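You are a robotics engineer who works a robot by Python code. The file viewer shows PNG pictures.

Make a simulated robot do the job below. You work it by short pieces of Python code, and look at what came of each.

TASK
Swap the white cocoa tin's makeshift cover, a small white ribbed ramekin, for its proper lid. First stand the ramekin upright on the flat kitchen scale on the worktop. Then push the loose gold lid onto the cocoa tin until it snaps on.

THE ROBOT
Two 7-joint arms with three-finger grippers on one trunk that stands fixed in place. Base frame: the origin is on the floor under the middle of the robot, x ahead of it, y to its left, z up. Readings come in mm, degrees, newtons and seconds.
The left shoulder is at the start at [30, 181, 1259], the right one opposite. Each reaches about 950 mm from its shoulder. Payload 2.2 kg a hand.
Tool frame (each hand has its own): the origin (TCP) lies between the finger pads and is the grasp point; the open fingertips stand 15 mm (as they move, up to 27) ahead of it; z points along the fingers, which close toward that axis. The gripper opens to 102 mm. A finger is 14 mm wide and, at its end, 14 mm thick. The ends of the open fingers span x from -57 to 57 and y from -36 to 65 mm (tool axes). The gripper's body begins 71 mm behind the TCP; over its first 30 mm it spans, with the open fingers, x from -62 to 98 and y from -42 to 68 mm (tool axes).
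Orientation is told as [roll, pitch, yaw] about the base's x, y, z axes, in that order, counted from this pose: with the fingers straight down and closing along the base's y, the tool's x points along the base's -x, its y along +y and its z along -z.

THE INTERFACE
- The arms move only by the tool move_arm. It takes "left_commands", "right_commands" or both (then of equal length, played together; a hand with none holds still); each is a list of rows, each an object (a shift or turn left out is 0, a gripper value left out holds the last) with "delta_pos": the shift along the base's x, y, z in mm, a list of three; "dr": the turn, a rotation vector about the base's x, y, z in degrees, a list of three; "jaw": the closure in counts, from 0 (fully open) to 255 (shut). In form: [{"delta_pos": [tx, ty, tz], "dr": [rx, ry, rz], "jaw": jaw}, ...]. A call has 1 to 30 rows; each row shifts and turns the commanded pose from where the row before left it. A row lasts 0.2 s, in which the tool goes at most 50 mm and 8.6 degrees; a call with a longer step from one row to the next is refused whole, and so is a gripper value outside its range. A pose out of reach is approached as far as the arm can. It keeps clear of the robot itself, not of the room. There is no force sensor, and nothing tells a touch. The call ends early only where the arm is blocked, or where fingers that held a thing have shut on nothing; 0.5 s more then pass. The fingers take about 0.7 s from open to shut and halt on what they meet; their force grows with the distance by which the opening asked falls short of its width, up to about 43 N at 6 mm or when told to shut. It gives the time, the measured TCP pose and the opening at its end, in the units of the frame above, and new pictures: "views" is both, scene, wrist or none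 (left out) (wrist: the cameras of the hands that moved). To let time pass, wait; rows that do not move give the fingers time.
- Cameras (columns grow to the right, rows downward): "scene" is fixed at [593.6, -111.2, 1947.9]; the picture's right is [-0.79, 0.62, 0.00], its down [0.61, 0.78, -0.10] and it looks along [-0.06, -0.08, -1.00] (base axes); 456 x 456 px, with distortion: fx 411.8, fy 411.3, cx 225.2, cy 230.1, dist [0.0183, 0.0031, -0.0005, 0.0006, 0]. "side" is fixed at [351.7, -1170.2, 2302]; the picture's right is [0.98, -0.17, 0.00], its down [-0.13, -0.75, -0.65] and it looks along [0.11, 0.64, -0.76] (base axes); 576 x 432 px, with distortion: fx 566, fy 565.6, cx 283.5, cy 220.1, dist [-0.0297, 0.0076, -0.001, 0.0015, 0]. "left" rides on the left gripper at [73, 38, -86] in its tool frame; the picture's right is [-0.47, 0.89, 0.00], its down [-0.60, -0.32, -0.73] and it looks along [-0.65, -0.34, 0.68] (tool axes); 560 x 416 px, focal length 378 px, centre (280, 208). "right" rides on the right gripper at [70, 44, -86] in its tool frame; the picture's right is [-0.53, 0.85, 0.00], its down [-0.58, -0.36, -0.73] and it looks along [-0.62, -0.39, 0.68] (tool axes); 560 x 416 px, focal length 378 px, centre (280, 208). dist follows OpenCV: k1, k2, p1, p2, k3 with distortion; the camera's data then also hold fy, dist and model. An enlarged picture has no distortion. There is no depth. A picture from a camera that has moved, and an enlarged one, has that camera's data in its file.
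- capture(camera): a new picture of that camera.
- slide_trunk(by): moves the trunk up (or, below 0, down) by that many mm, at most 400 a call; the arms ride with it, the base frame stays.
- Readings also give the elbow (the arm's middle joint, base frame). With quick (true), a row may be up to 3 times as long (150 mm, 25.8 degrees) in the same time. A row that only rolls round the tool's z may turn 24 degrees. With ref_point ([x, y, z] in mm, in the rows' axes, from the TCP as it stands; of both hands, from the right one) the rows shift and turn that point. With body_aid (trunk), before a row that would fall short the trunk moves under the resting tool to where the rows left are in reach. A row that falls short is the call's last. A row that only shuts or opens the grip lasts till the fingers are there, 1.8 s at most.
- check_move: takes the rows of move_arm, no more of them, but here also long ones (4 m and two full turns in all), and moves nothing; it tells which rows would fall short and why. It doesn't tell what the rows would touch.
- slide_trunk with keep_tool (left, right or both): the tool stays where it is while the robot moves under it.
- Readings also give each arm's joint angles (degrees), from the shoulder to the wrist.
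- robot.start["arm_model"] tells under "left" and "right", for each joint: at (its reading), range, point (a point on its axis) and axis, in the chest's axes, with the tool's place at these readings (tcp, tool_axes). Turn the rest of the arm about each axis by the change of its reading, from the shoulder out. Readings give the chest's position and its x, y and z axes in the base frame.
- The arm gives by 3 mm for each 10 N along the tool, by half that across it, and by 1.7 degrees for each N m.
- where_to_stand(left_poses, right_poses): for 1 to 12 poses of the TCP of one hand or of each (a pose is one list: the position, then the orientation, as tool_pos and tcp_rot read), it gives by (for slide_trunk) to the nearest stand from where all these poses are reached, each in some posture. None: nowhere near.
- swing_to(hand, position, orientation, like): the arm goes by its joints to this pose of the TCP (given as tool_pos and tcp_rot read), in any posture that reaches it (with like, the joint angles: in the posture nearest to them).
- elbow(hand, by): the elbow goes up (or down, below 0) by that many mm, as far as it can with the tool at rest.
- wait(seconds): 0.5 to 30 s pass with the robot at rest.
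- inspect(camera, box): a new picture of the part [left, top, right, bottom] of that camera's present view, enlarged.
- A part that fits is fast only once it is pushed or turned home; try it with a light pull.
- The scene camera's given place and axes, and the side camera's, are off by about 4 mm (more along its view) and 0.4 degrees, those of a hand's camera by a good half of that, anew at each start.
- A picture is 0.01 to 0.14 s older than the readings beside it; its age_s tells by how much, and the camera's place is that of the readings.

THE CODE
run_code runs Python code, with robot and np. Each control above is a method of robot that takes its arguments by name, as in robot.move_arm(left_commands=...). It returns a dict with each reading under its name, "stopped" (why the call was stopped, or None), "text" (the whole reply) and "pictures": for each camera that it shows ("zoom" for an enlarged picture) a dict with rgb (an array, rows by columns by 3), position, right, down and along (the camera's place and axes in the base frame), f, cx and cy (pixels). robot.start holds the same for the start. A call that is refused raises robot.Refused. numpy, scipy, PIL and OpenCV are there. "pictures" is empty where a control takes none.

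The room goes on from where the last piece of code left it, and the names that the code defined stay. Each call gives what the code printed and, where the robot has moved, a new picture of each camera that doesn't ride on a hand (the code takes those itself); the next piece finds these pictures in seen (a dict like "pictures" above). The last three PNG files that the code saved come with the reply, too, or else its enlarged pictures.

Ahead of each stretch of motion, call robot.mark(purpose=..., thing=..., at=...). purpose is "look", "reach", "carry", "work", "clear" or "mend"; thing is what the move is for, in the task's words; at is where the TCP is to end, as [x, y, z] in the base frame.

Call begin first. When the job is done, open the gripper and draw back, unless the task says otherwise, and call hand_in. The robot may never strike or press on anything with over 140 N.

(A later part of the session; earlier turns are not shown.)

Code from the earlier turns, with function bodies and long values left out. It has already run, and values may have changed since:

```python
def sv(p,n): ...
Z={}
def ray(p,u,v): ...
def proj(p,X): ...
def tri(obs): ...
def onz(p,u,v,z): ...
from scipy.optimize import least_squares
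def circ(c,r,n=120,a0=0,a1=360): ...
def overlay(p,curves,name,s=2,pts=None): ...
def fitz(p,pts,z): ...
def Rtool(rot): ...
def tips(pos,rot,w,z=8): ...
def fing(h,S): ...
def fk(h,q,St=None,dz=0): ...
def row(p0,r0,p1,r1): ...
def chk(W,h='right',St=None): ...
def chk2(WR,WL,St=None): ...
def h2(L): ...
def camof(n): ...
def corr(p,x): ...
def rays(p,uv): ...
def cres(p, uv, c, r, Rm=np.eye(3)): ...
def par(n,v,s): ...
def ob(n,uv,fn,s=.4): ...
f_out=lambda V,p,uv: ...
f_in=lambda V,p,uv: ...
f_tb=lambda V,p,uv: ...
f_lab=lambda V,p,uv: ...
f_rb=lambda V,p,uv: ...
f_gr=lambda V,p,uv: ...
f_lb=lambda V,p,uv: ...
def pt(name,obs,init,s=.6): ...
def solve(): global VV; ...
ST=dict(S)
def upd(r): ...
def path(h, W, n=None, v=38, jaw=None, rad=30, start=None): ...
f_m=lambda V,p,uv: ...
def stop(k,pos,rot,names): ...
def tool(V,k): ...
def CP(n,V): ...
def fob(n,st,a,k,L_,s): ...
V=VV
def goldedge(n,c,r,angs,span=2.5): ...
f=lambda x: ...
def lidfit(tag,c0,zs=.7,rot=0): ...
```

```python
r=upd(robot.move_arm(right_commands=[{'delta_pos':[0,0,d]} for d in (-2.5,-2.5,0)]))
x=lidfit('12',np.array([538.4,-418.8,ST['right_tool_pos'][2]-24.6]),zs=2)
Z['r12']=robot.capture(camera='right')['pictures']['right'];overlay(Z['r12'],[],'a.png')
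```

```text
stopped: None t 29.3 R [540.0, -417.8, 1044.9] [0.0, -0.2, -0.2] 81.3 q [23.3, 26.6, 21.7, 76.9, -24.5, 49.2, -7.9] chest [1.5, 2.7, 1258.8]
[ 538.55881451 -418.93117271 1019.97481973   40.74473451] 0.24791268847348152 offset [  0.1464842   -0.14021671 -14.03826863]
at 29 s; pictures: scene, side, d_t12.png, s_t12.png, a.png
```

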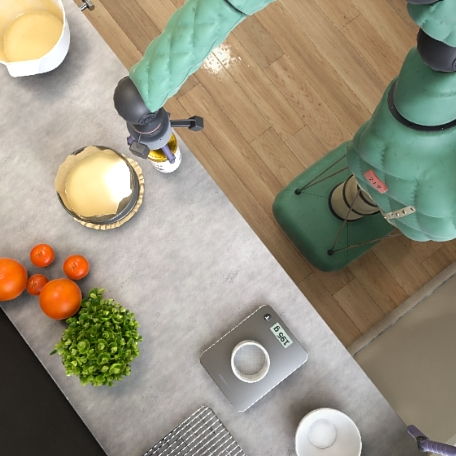

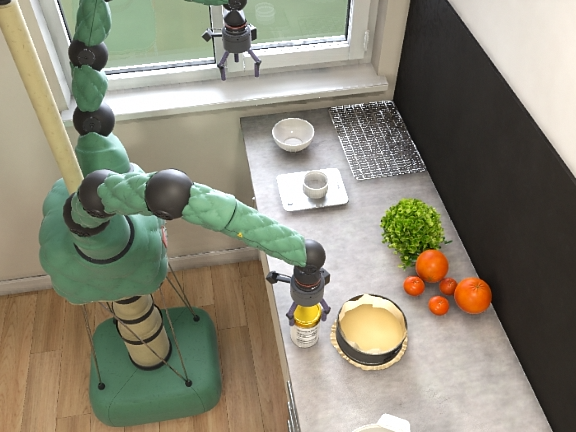

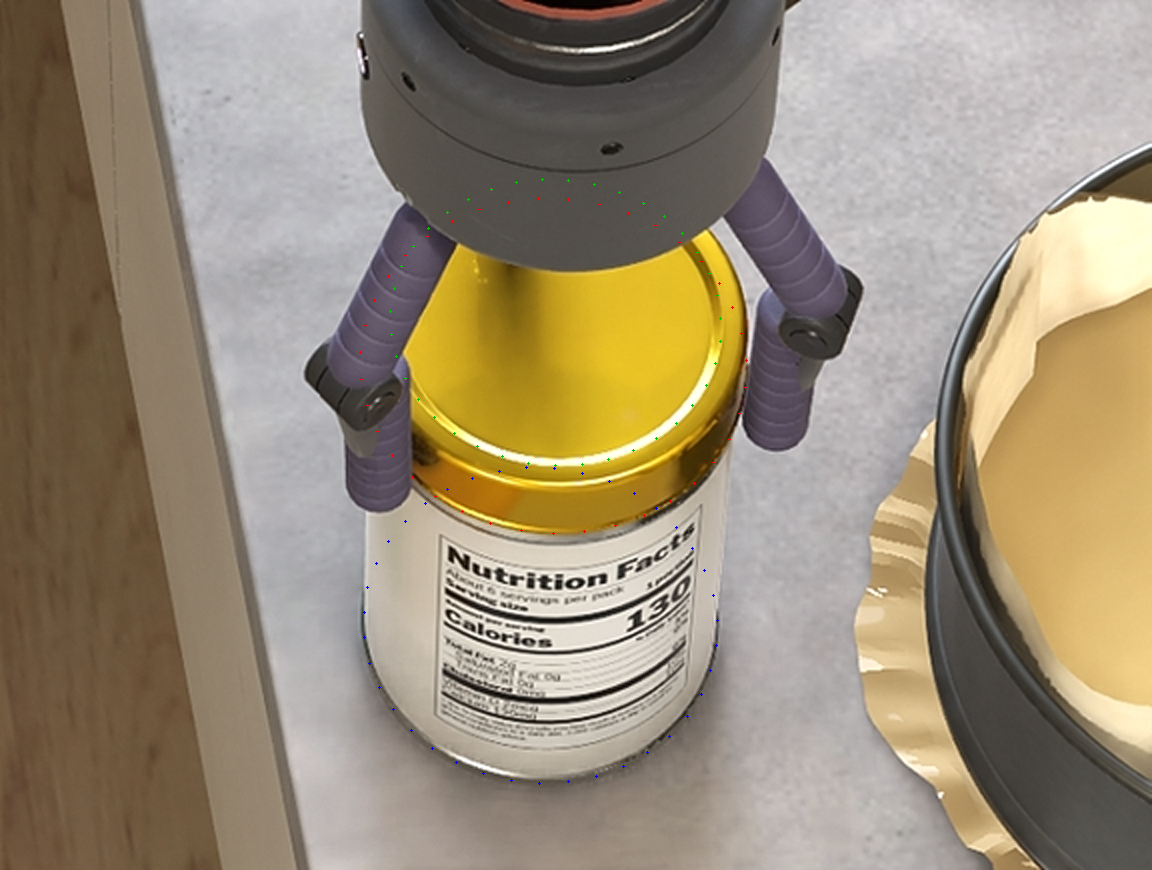

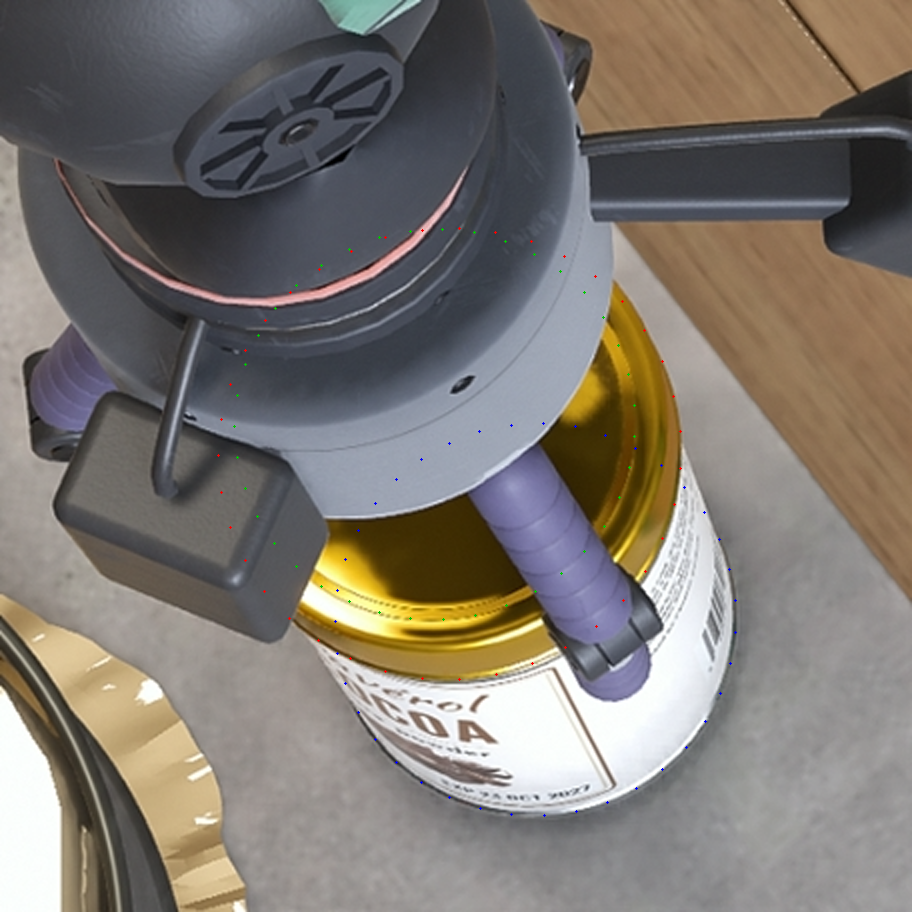

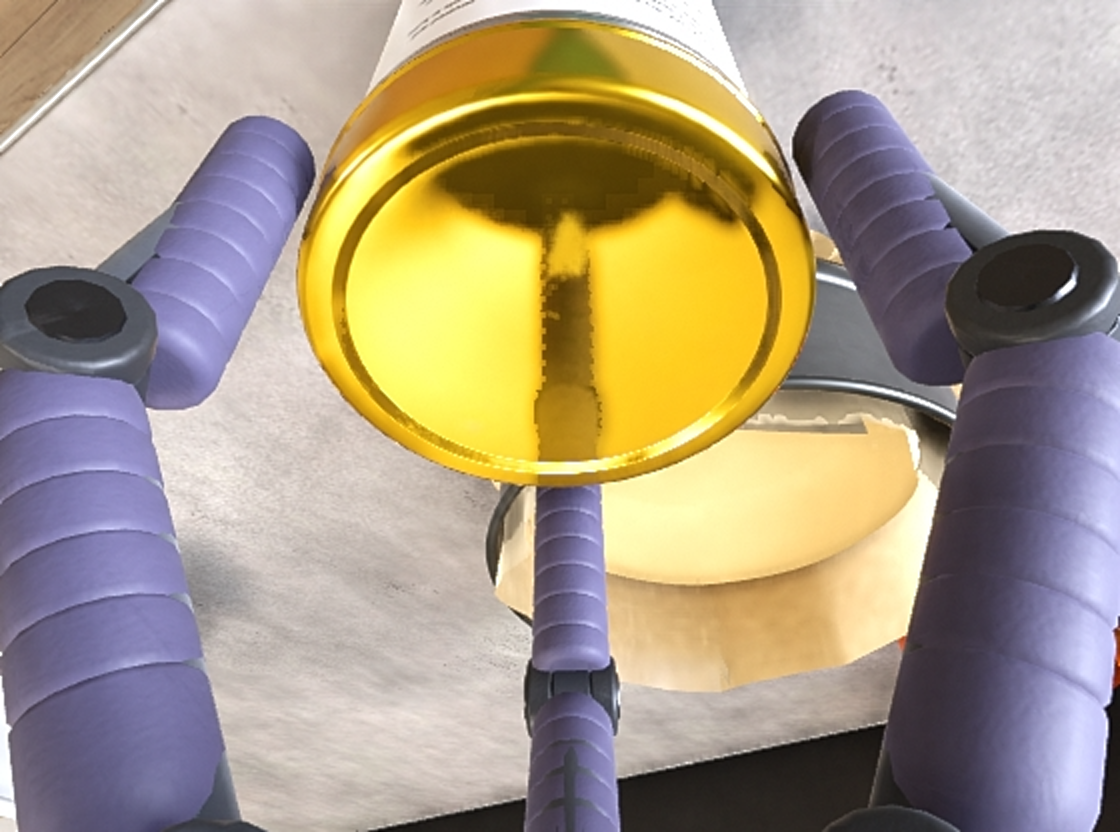

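```python
robot.mark(purpose='work',thing='gold lid on the cocoa tin (light pull to check)',at=[539.3,-418.5,1051])
r=upd(robot.move_arm(right_commands=[{'delta_pos':[0,0,d]} for d in (6,7,4,3)]))
x=lidfit('13',np.array([538.4,-418.8,ST['right_tool_pos'][2]-24.8]),zs=2)
Z['r13']=robot.capture(camera='right')['pictures']['right'];overlay(Z['r13'],[],'a.png')
```

```text
stopped: None t 30.5 R [539.0, -417.7, 1048.7] [0.1, -0.1, -0.1] 80.8 q [23.0, 25.4, 21.7, 77.8, -24.3, 49.5, -7.9] chest [3.3, -0.9, 1258.0]
[ 538.07448506 -418.69741163 1024.27708046   40.75807963] 0.23531177761742222 offset [-0.33784524  0.09354438 -9.73600791]
at 31 s; pictures: scene, side, d_t13.png, s_t13.png, a.png
```

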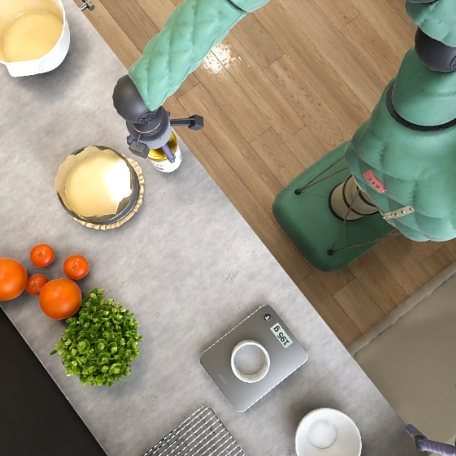

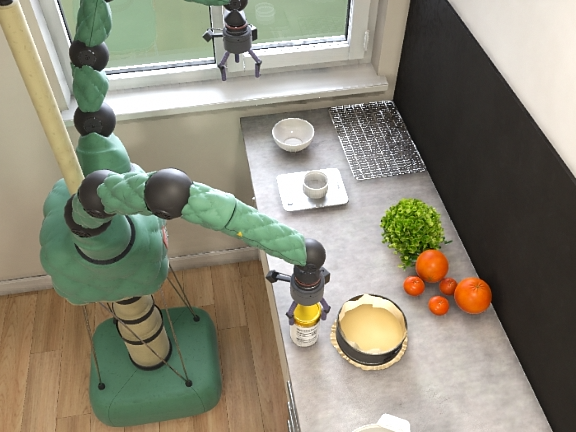

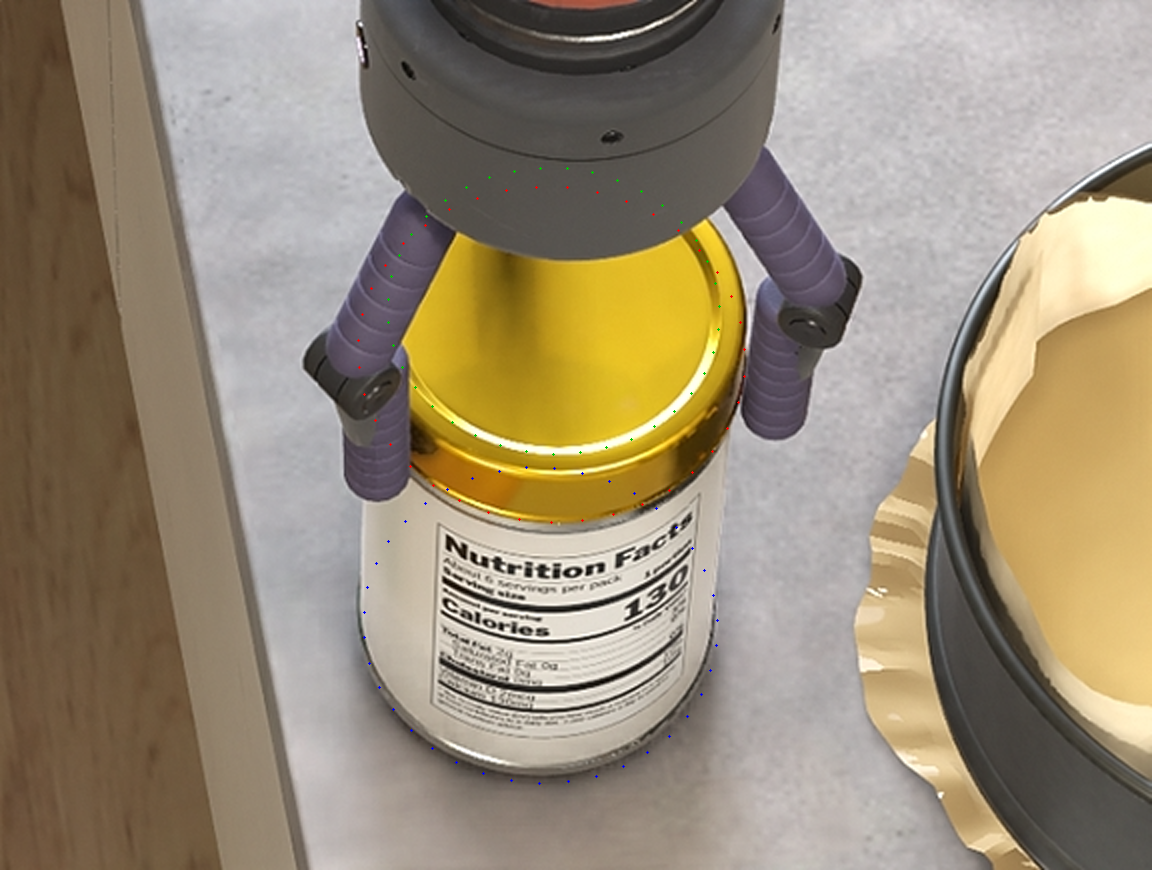

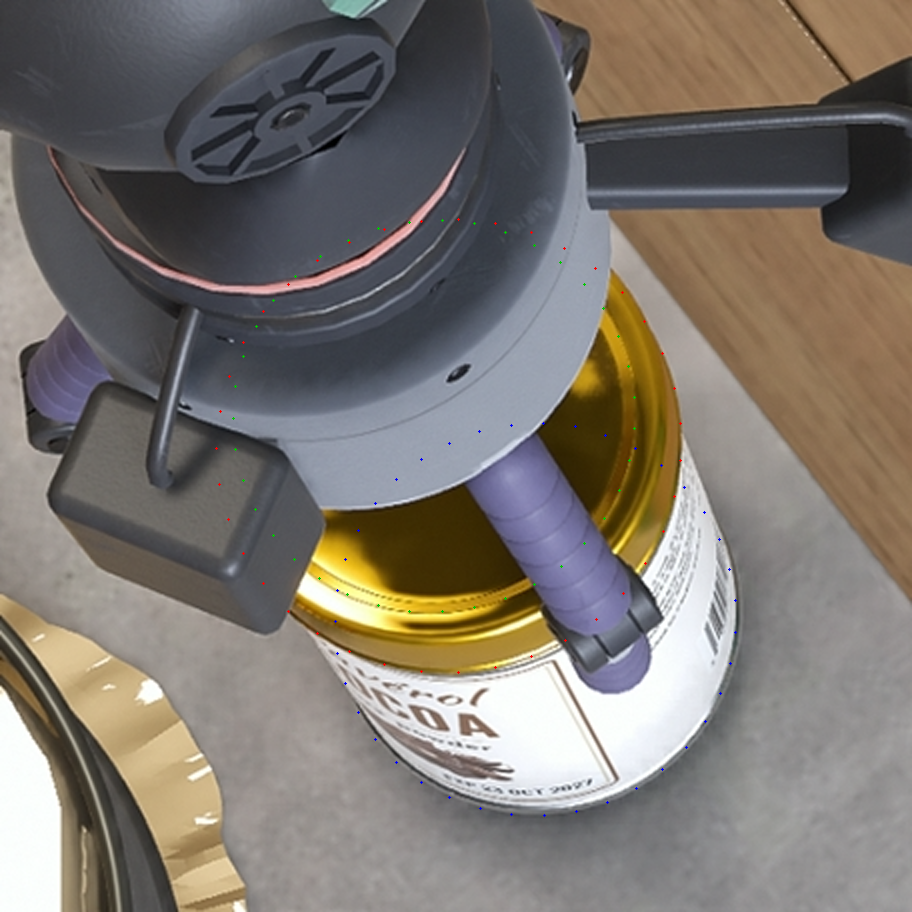

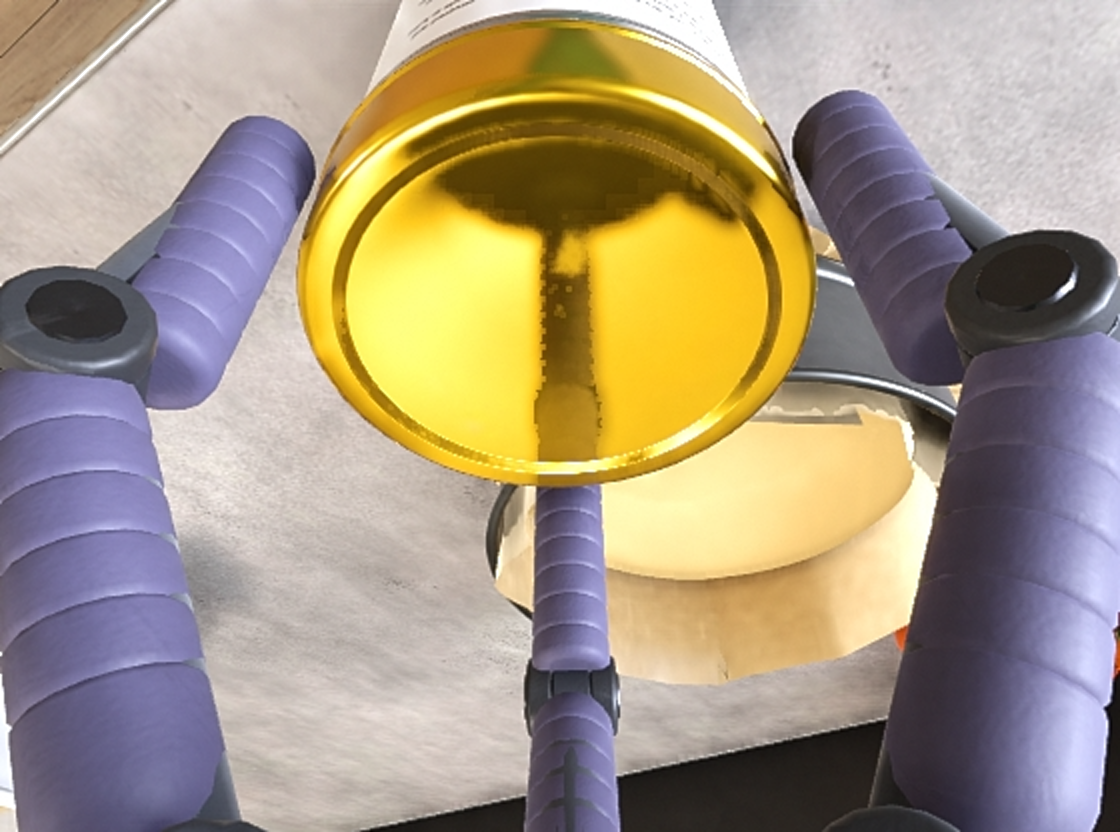

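```python
robot.mark(purpose='carry',thing='white cocoa tin with its lid on',at=[539.2,-418.3,1045])
r=upd(robot.move_arm(right_commands=[{'delta_pos':[0,0,d]} for d in (-3.5,-3)]))
robot.mark(purpose='clear',thing='gold lid on the cocoa tin',at=[440,-450,1160])
rr=[{'jaw':0}]+path('right',[list(np.array(ST['right_tool_pos'])+[0,0,65])+[0,0,0],[440,-450,1160,0,0,0]],v=34,rad=30)
r=upd(robot.move_arm(right_commands=rr))
x=lidfit('14',np.array([538.3,-418.8,1020.2]),zs=3)
Z['d_s14']=robot.inspect(camera='side',box=[270,150,360,218])['pictures']['zoom'];sv(Z['d_s14'],'b.png')
```

```text
stopped: None t 31.2 R [539.6, -419.1, 1044.2] [0.1, -0.1, -0.1] 80.8 q [23.2, 25.9, 21.8, 77.5, -24.4, 49.1, -7.9] chest [3.3, -0.9, 1258.0]
stopped: None t 34.3 R [440.9, -448.0, 1160.9] [0.1, 0.1, 0.2] 100.1 q [26.8, 5.1, 20.1, 91.9, -21.7, 55.5, -15.9] chest [3.5, -1.5, 1258.3]
[ 538.37966582 -418.92193197 1020.15833644   40.83812974] 0.19862580866881682 offset [ -0.03266449  -0.13097597 -13.85475193]
at 34 s; pictures: scene, side, d_t14.png, s_t14.png, b.png
```

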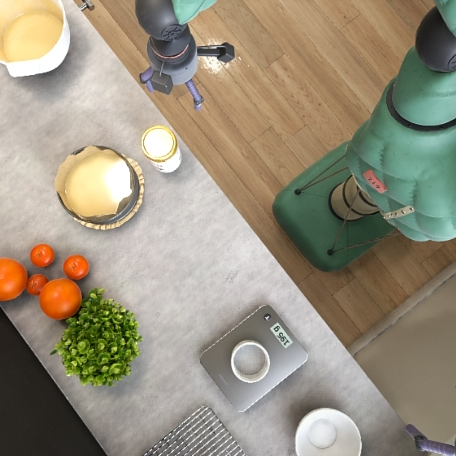

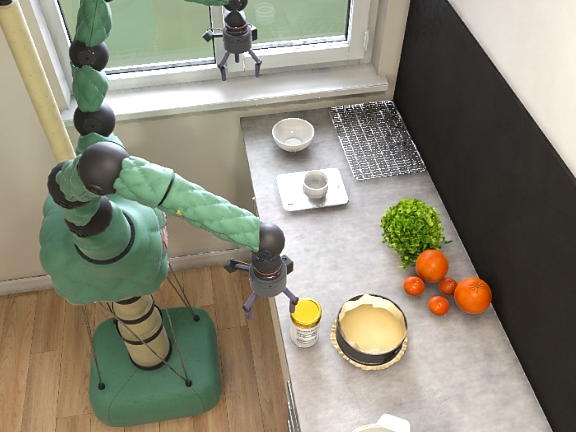

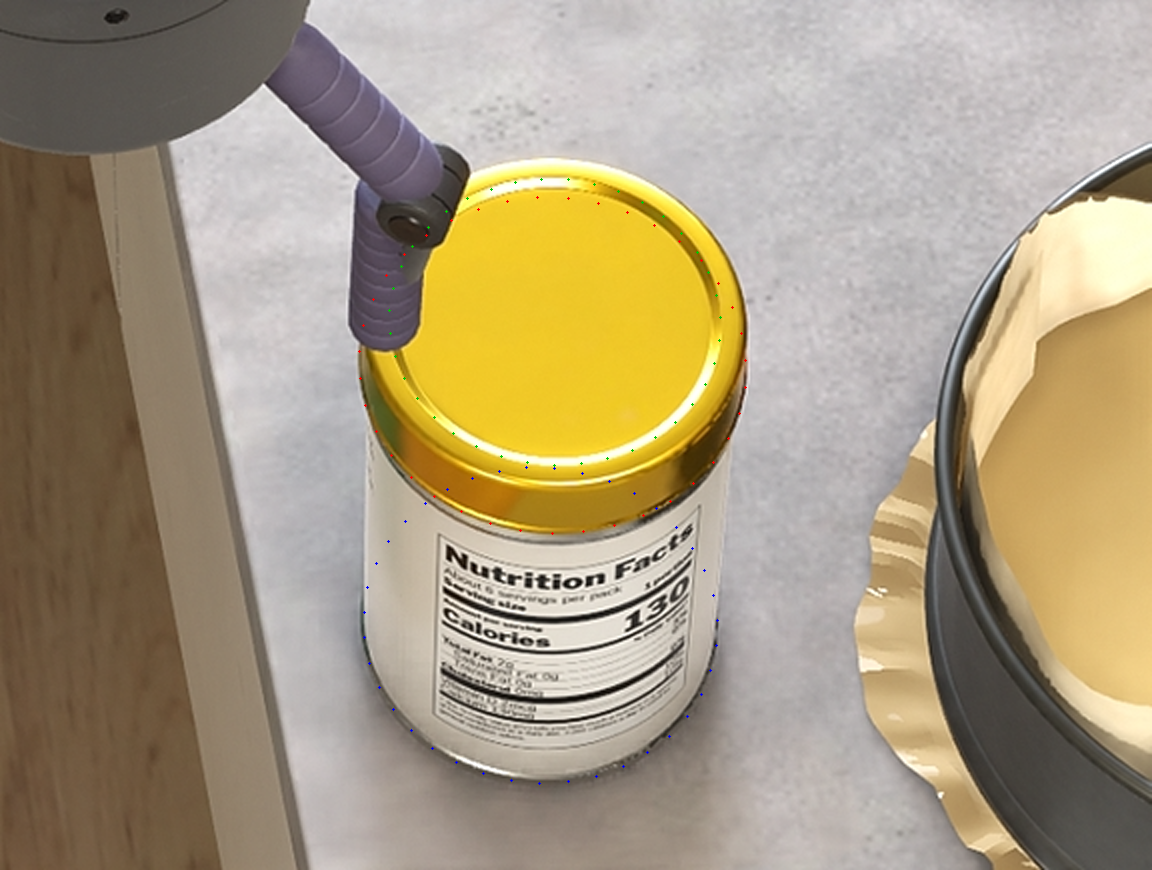

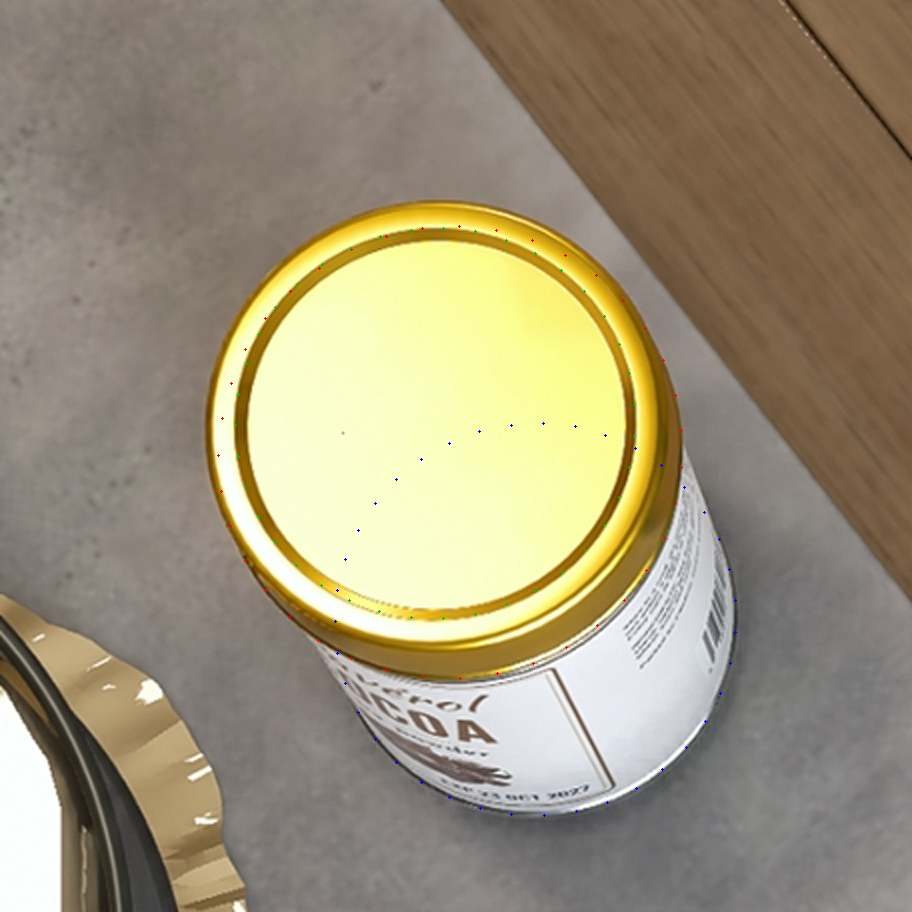

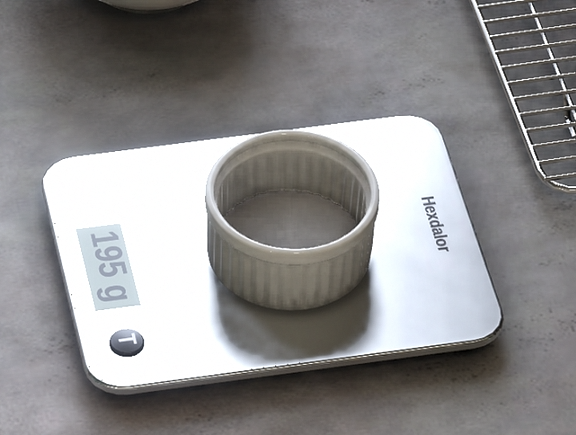

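Request:
hand_in()

```text
Handed in.
```

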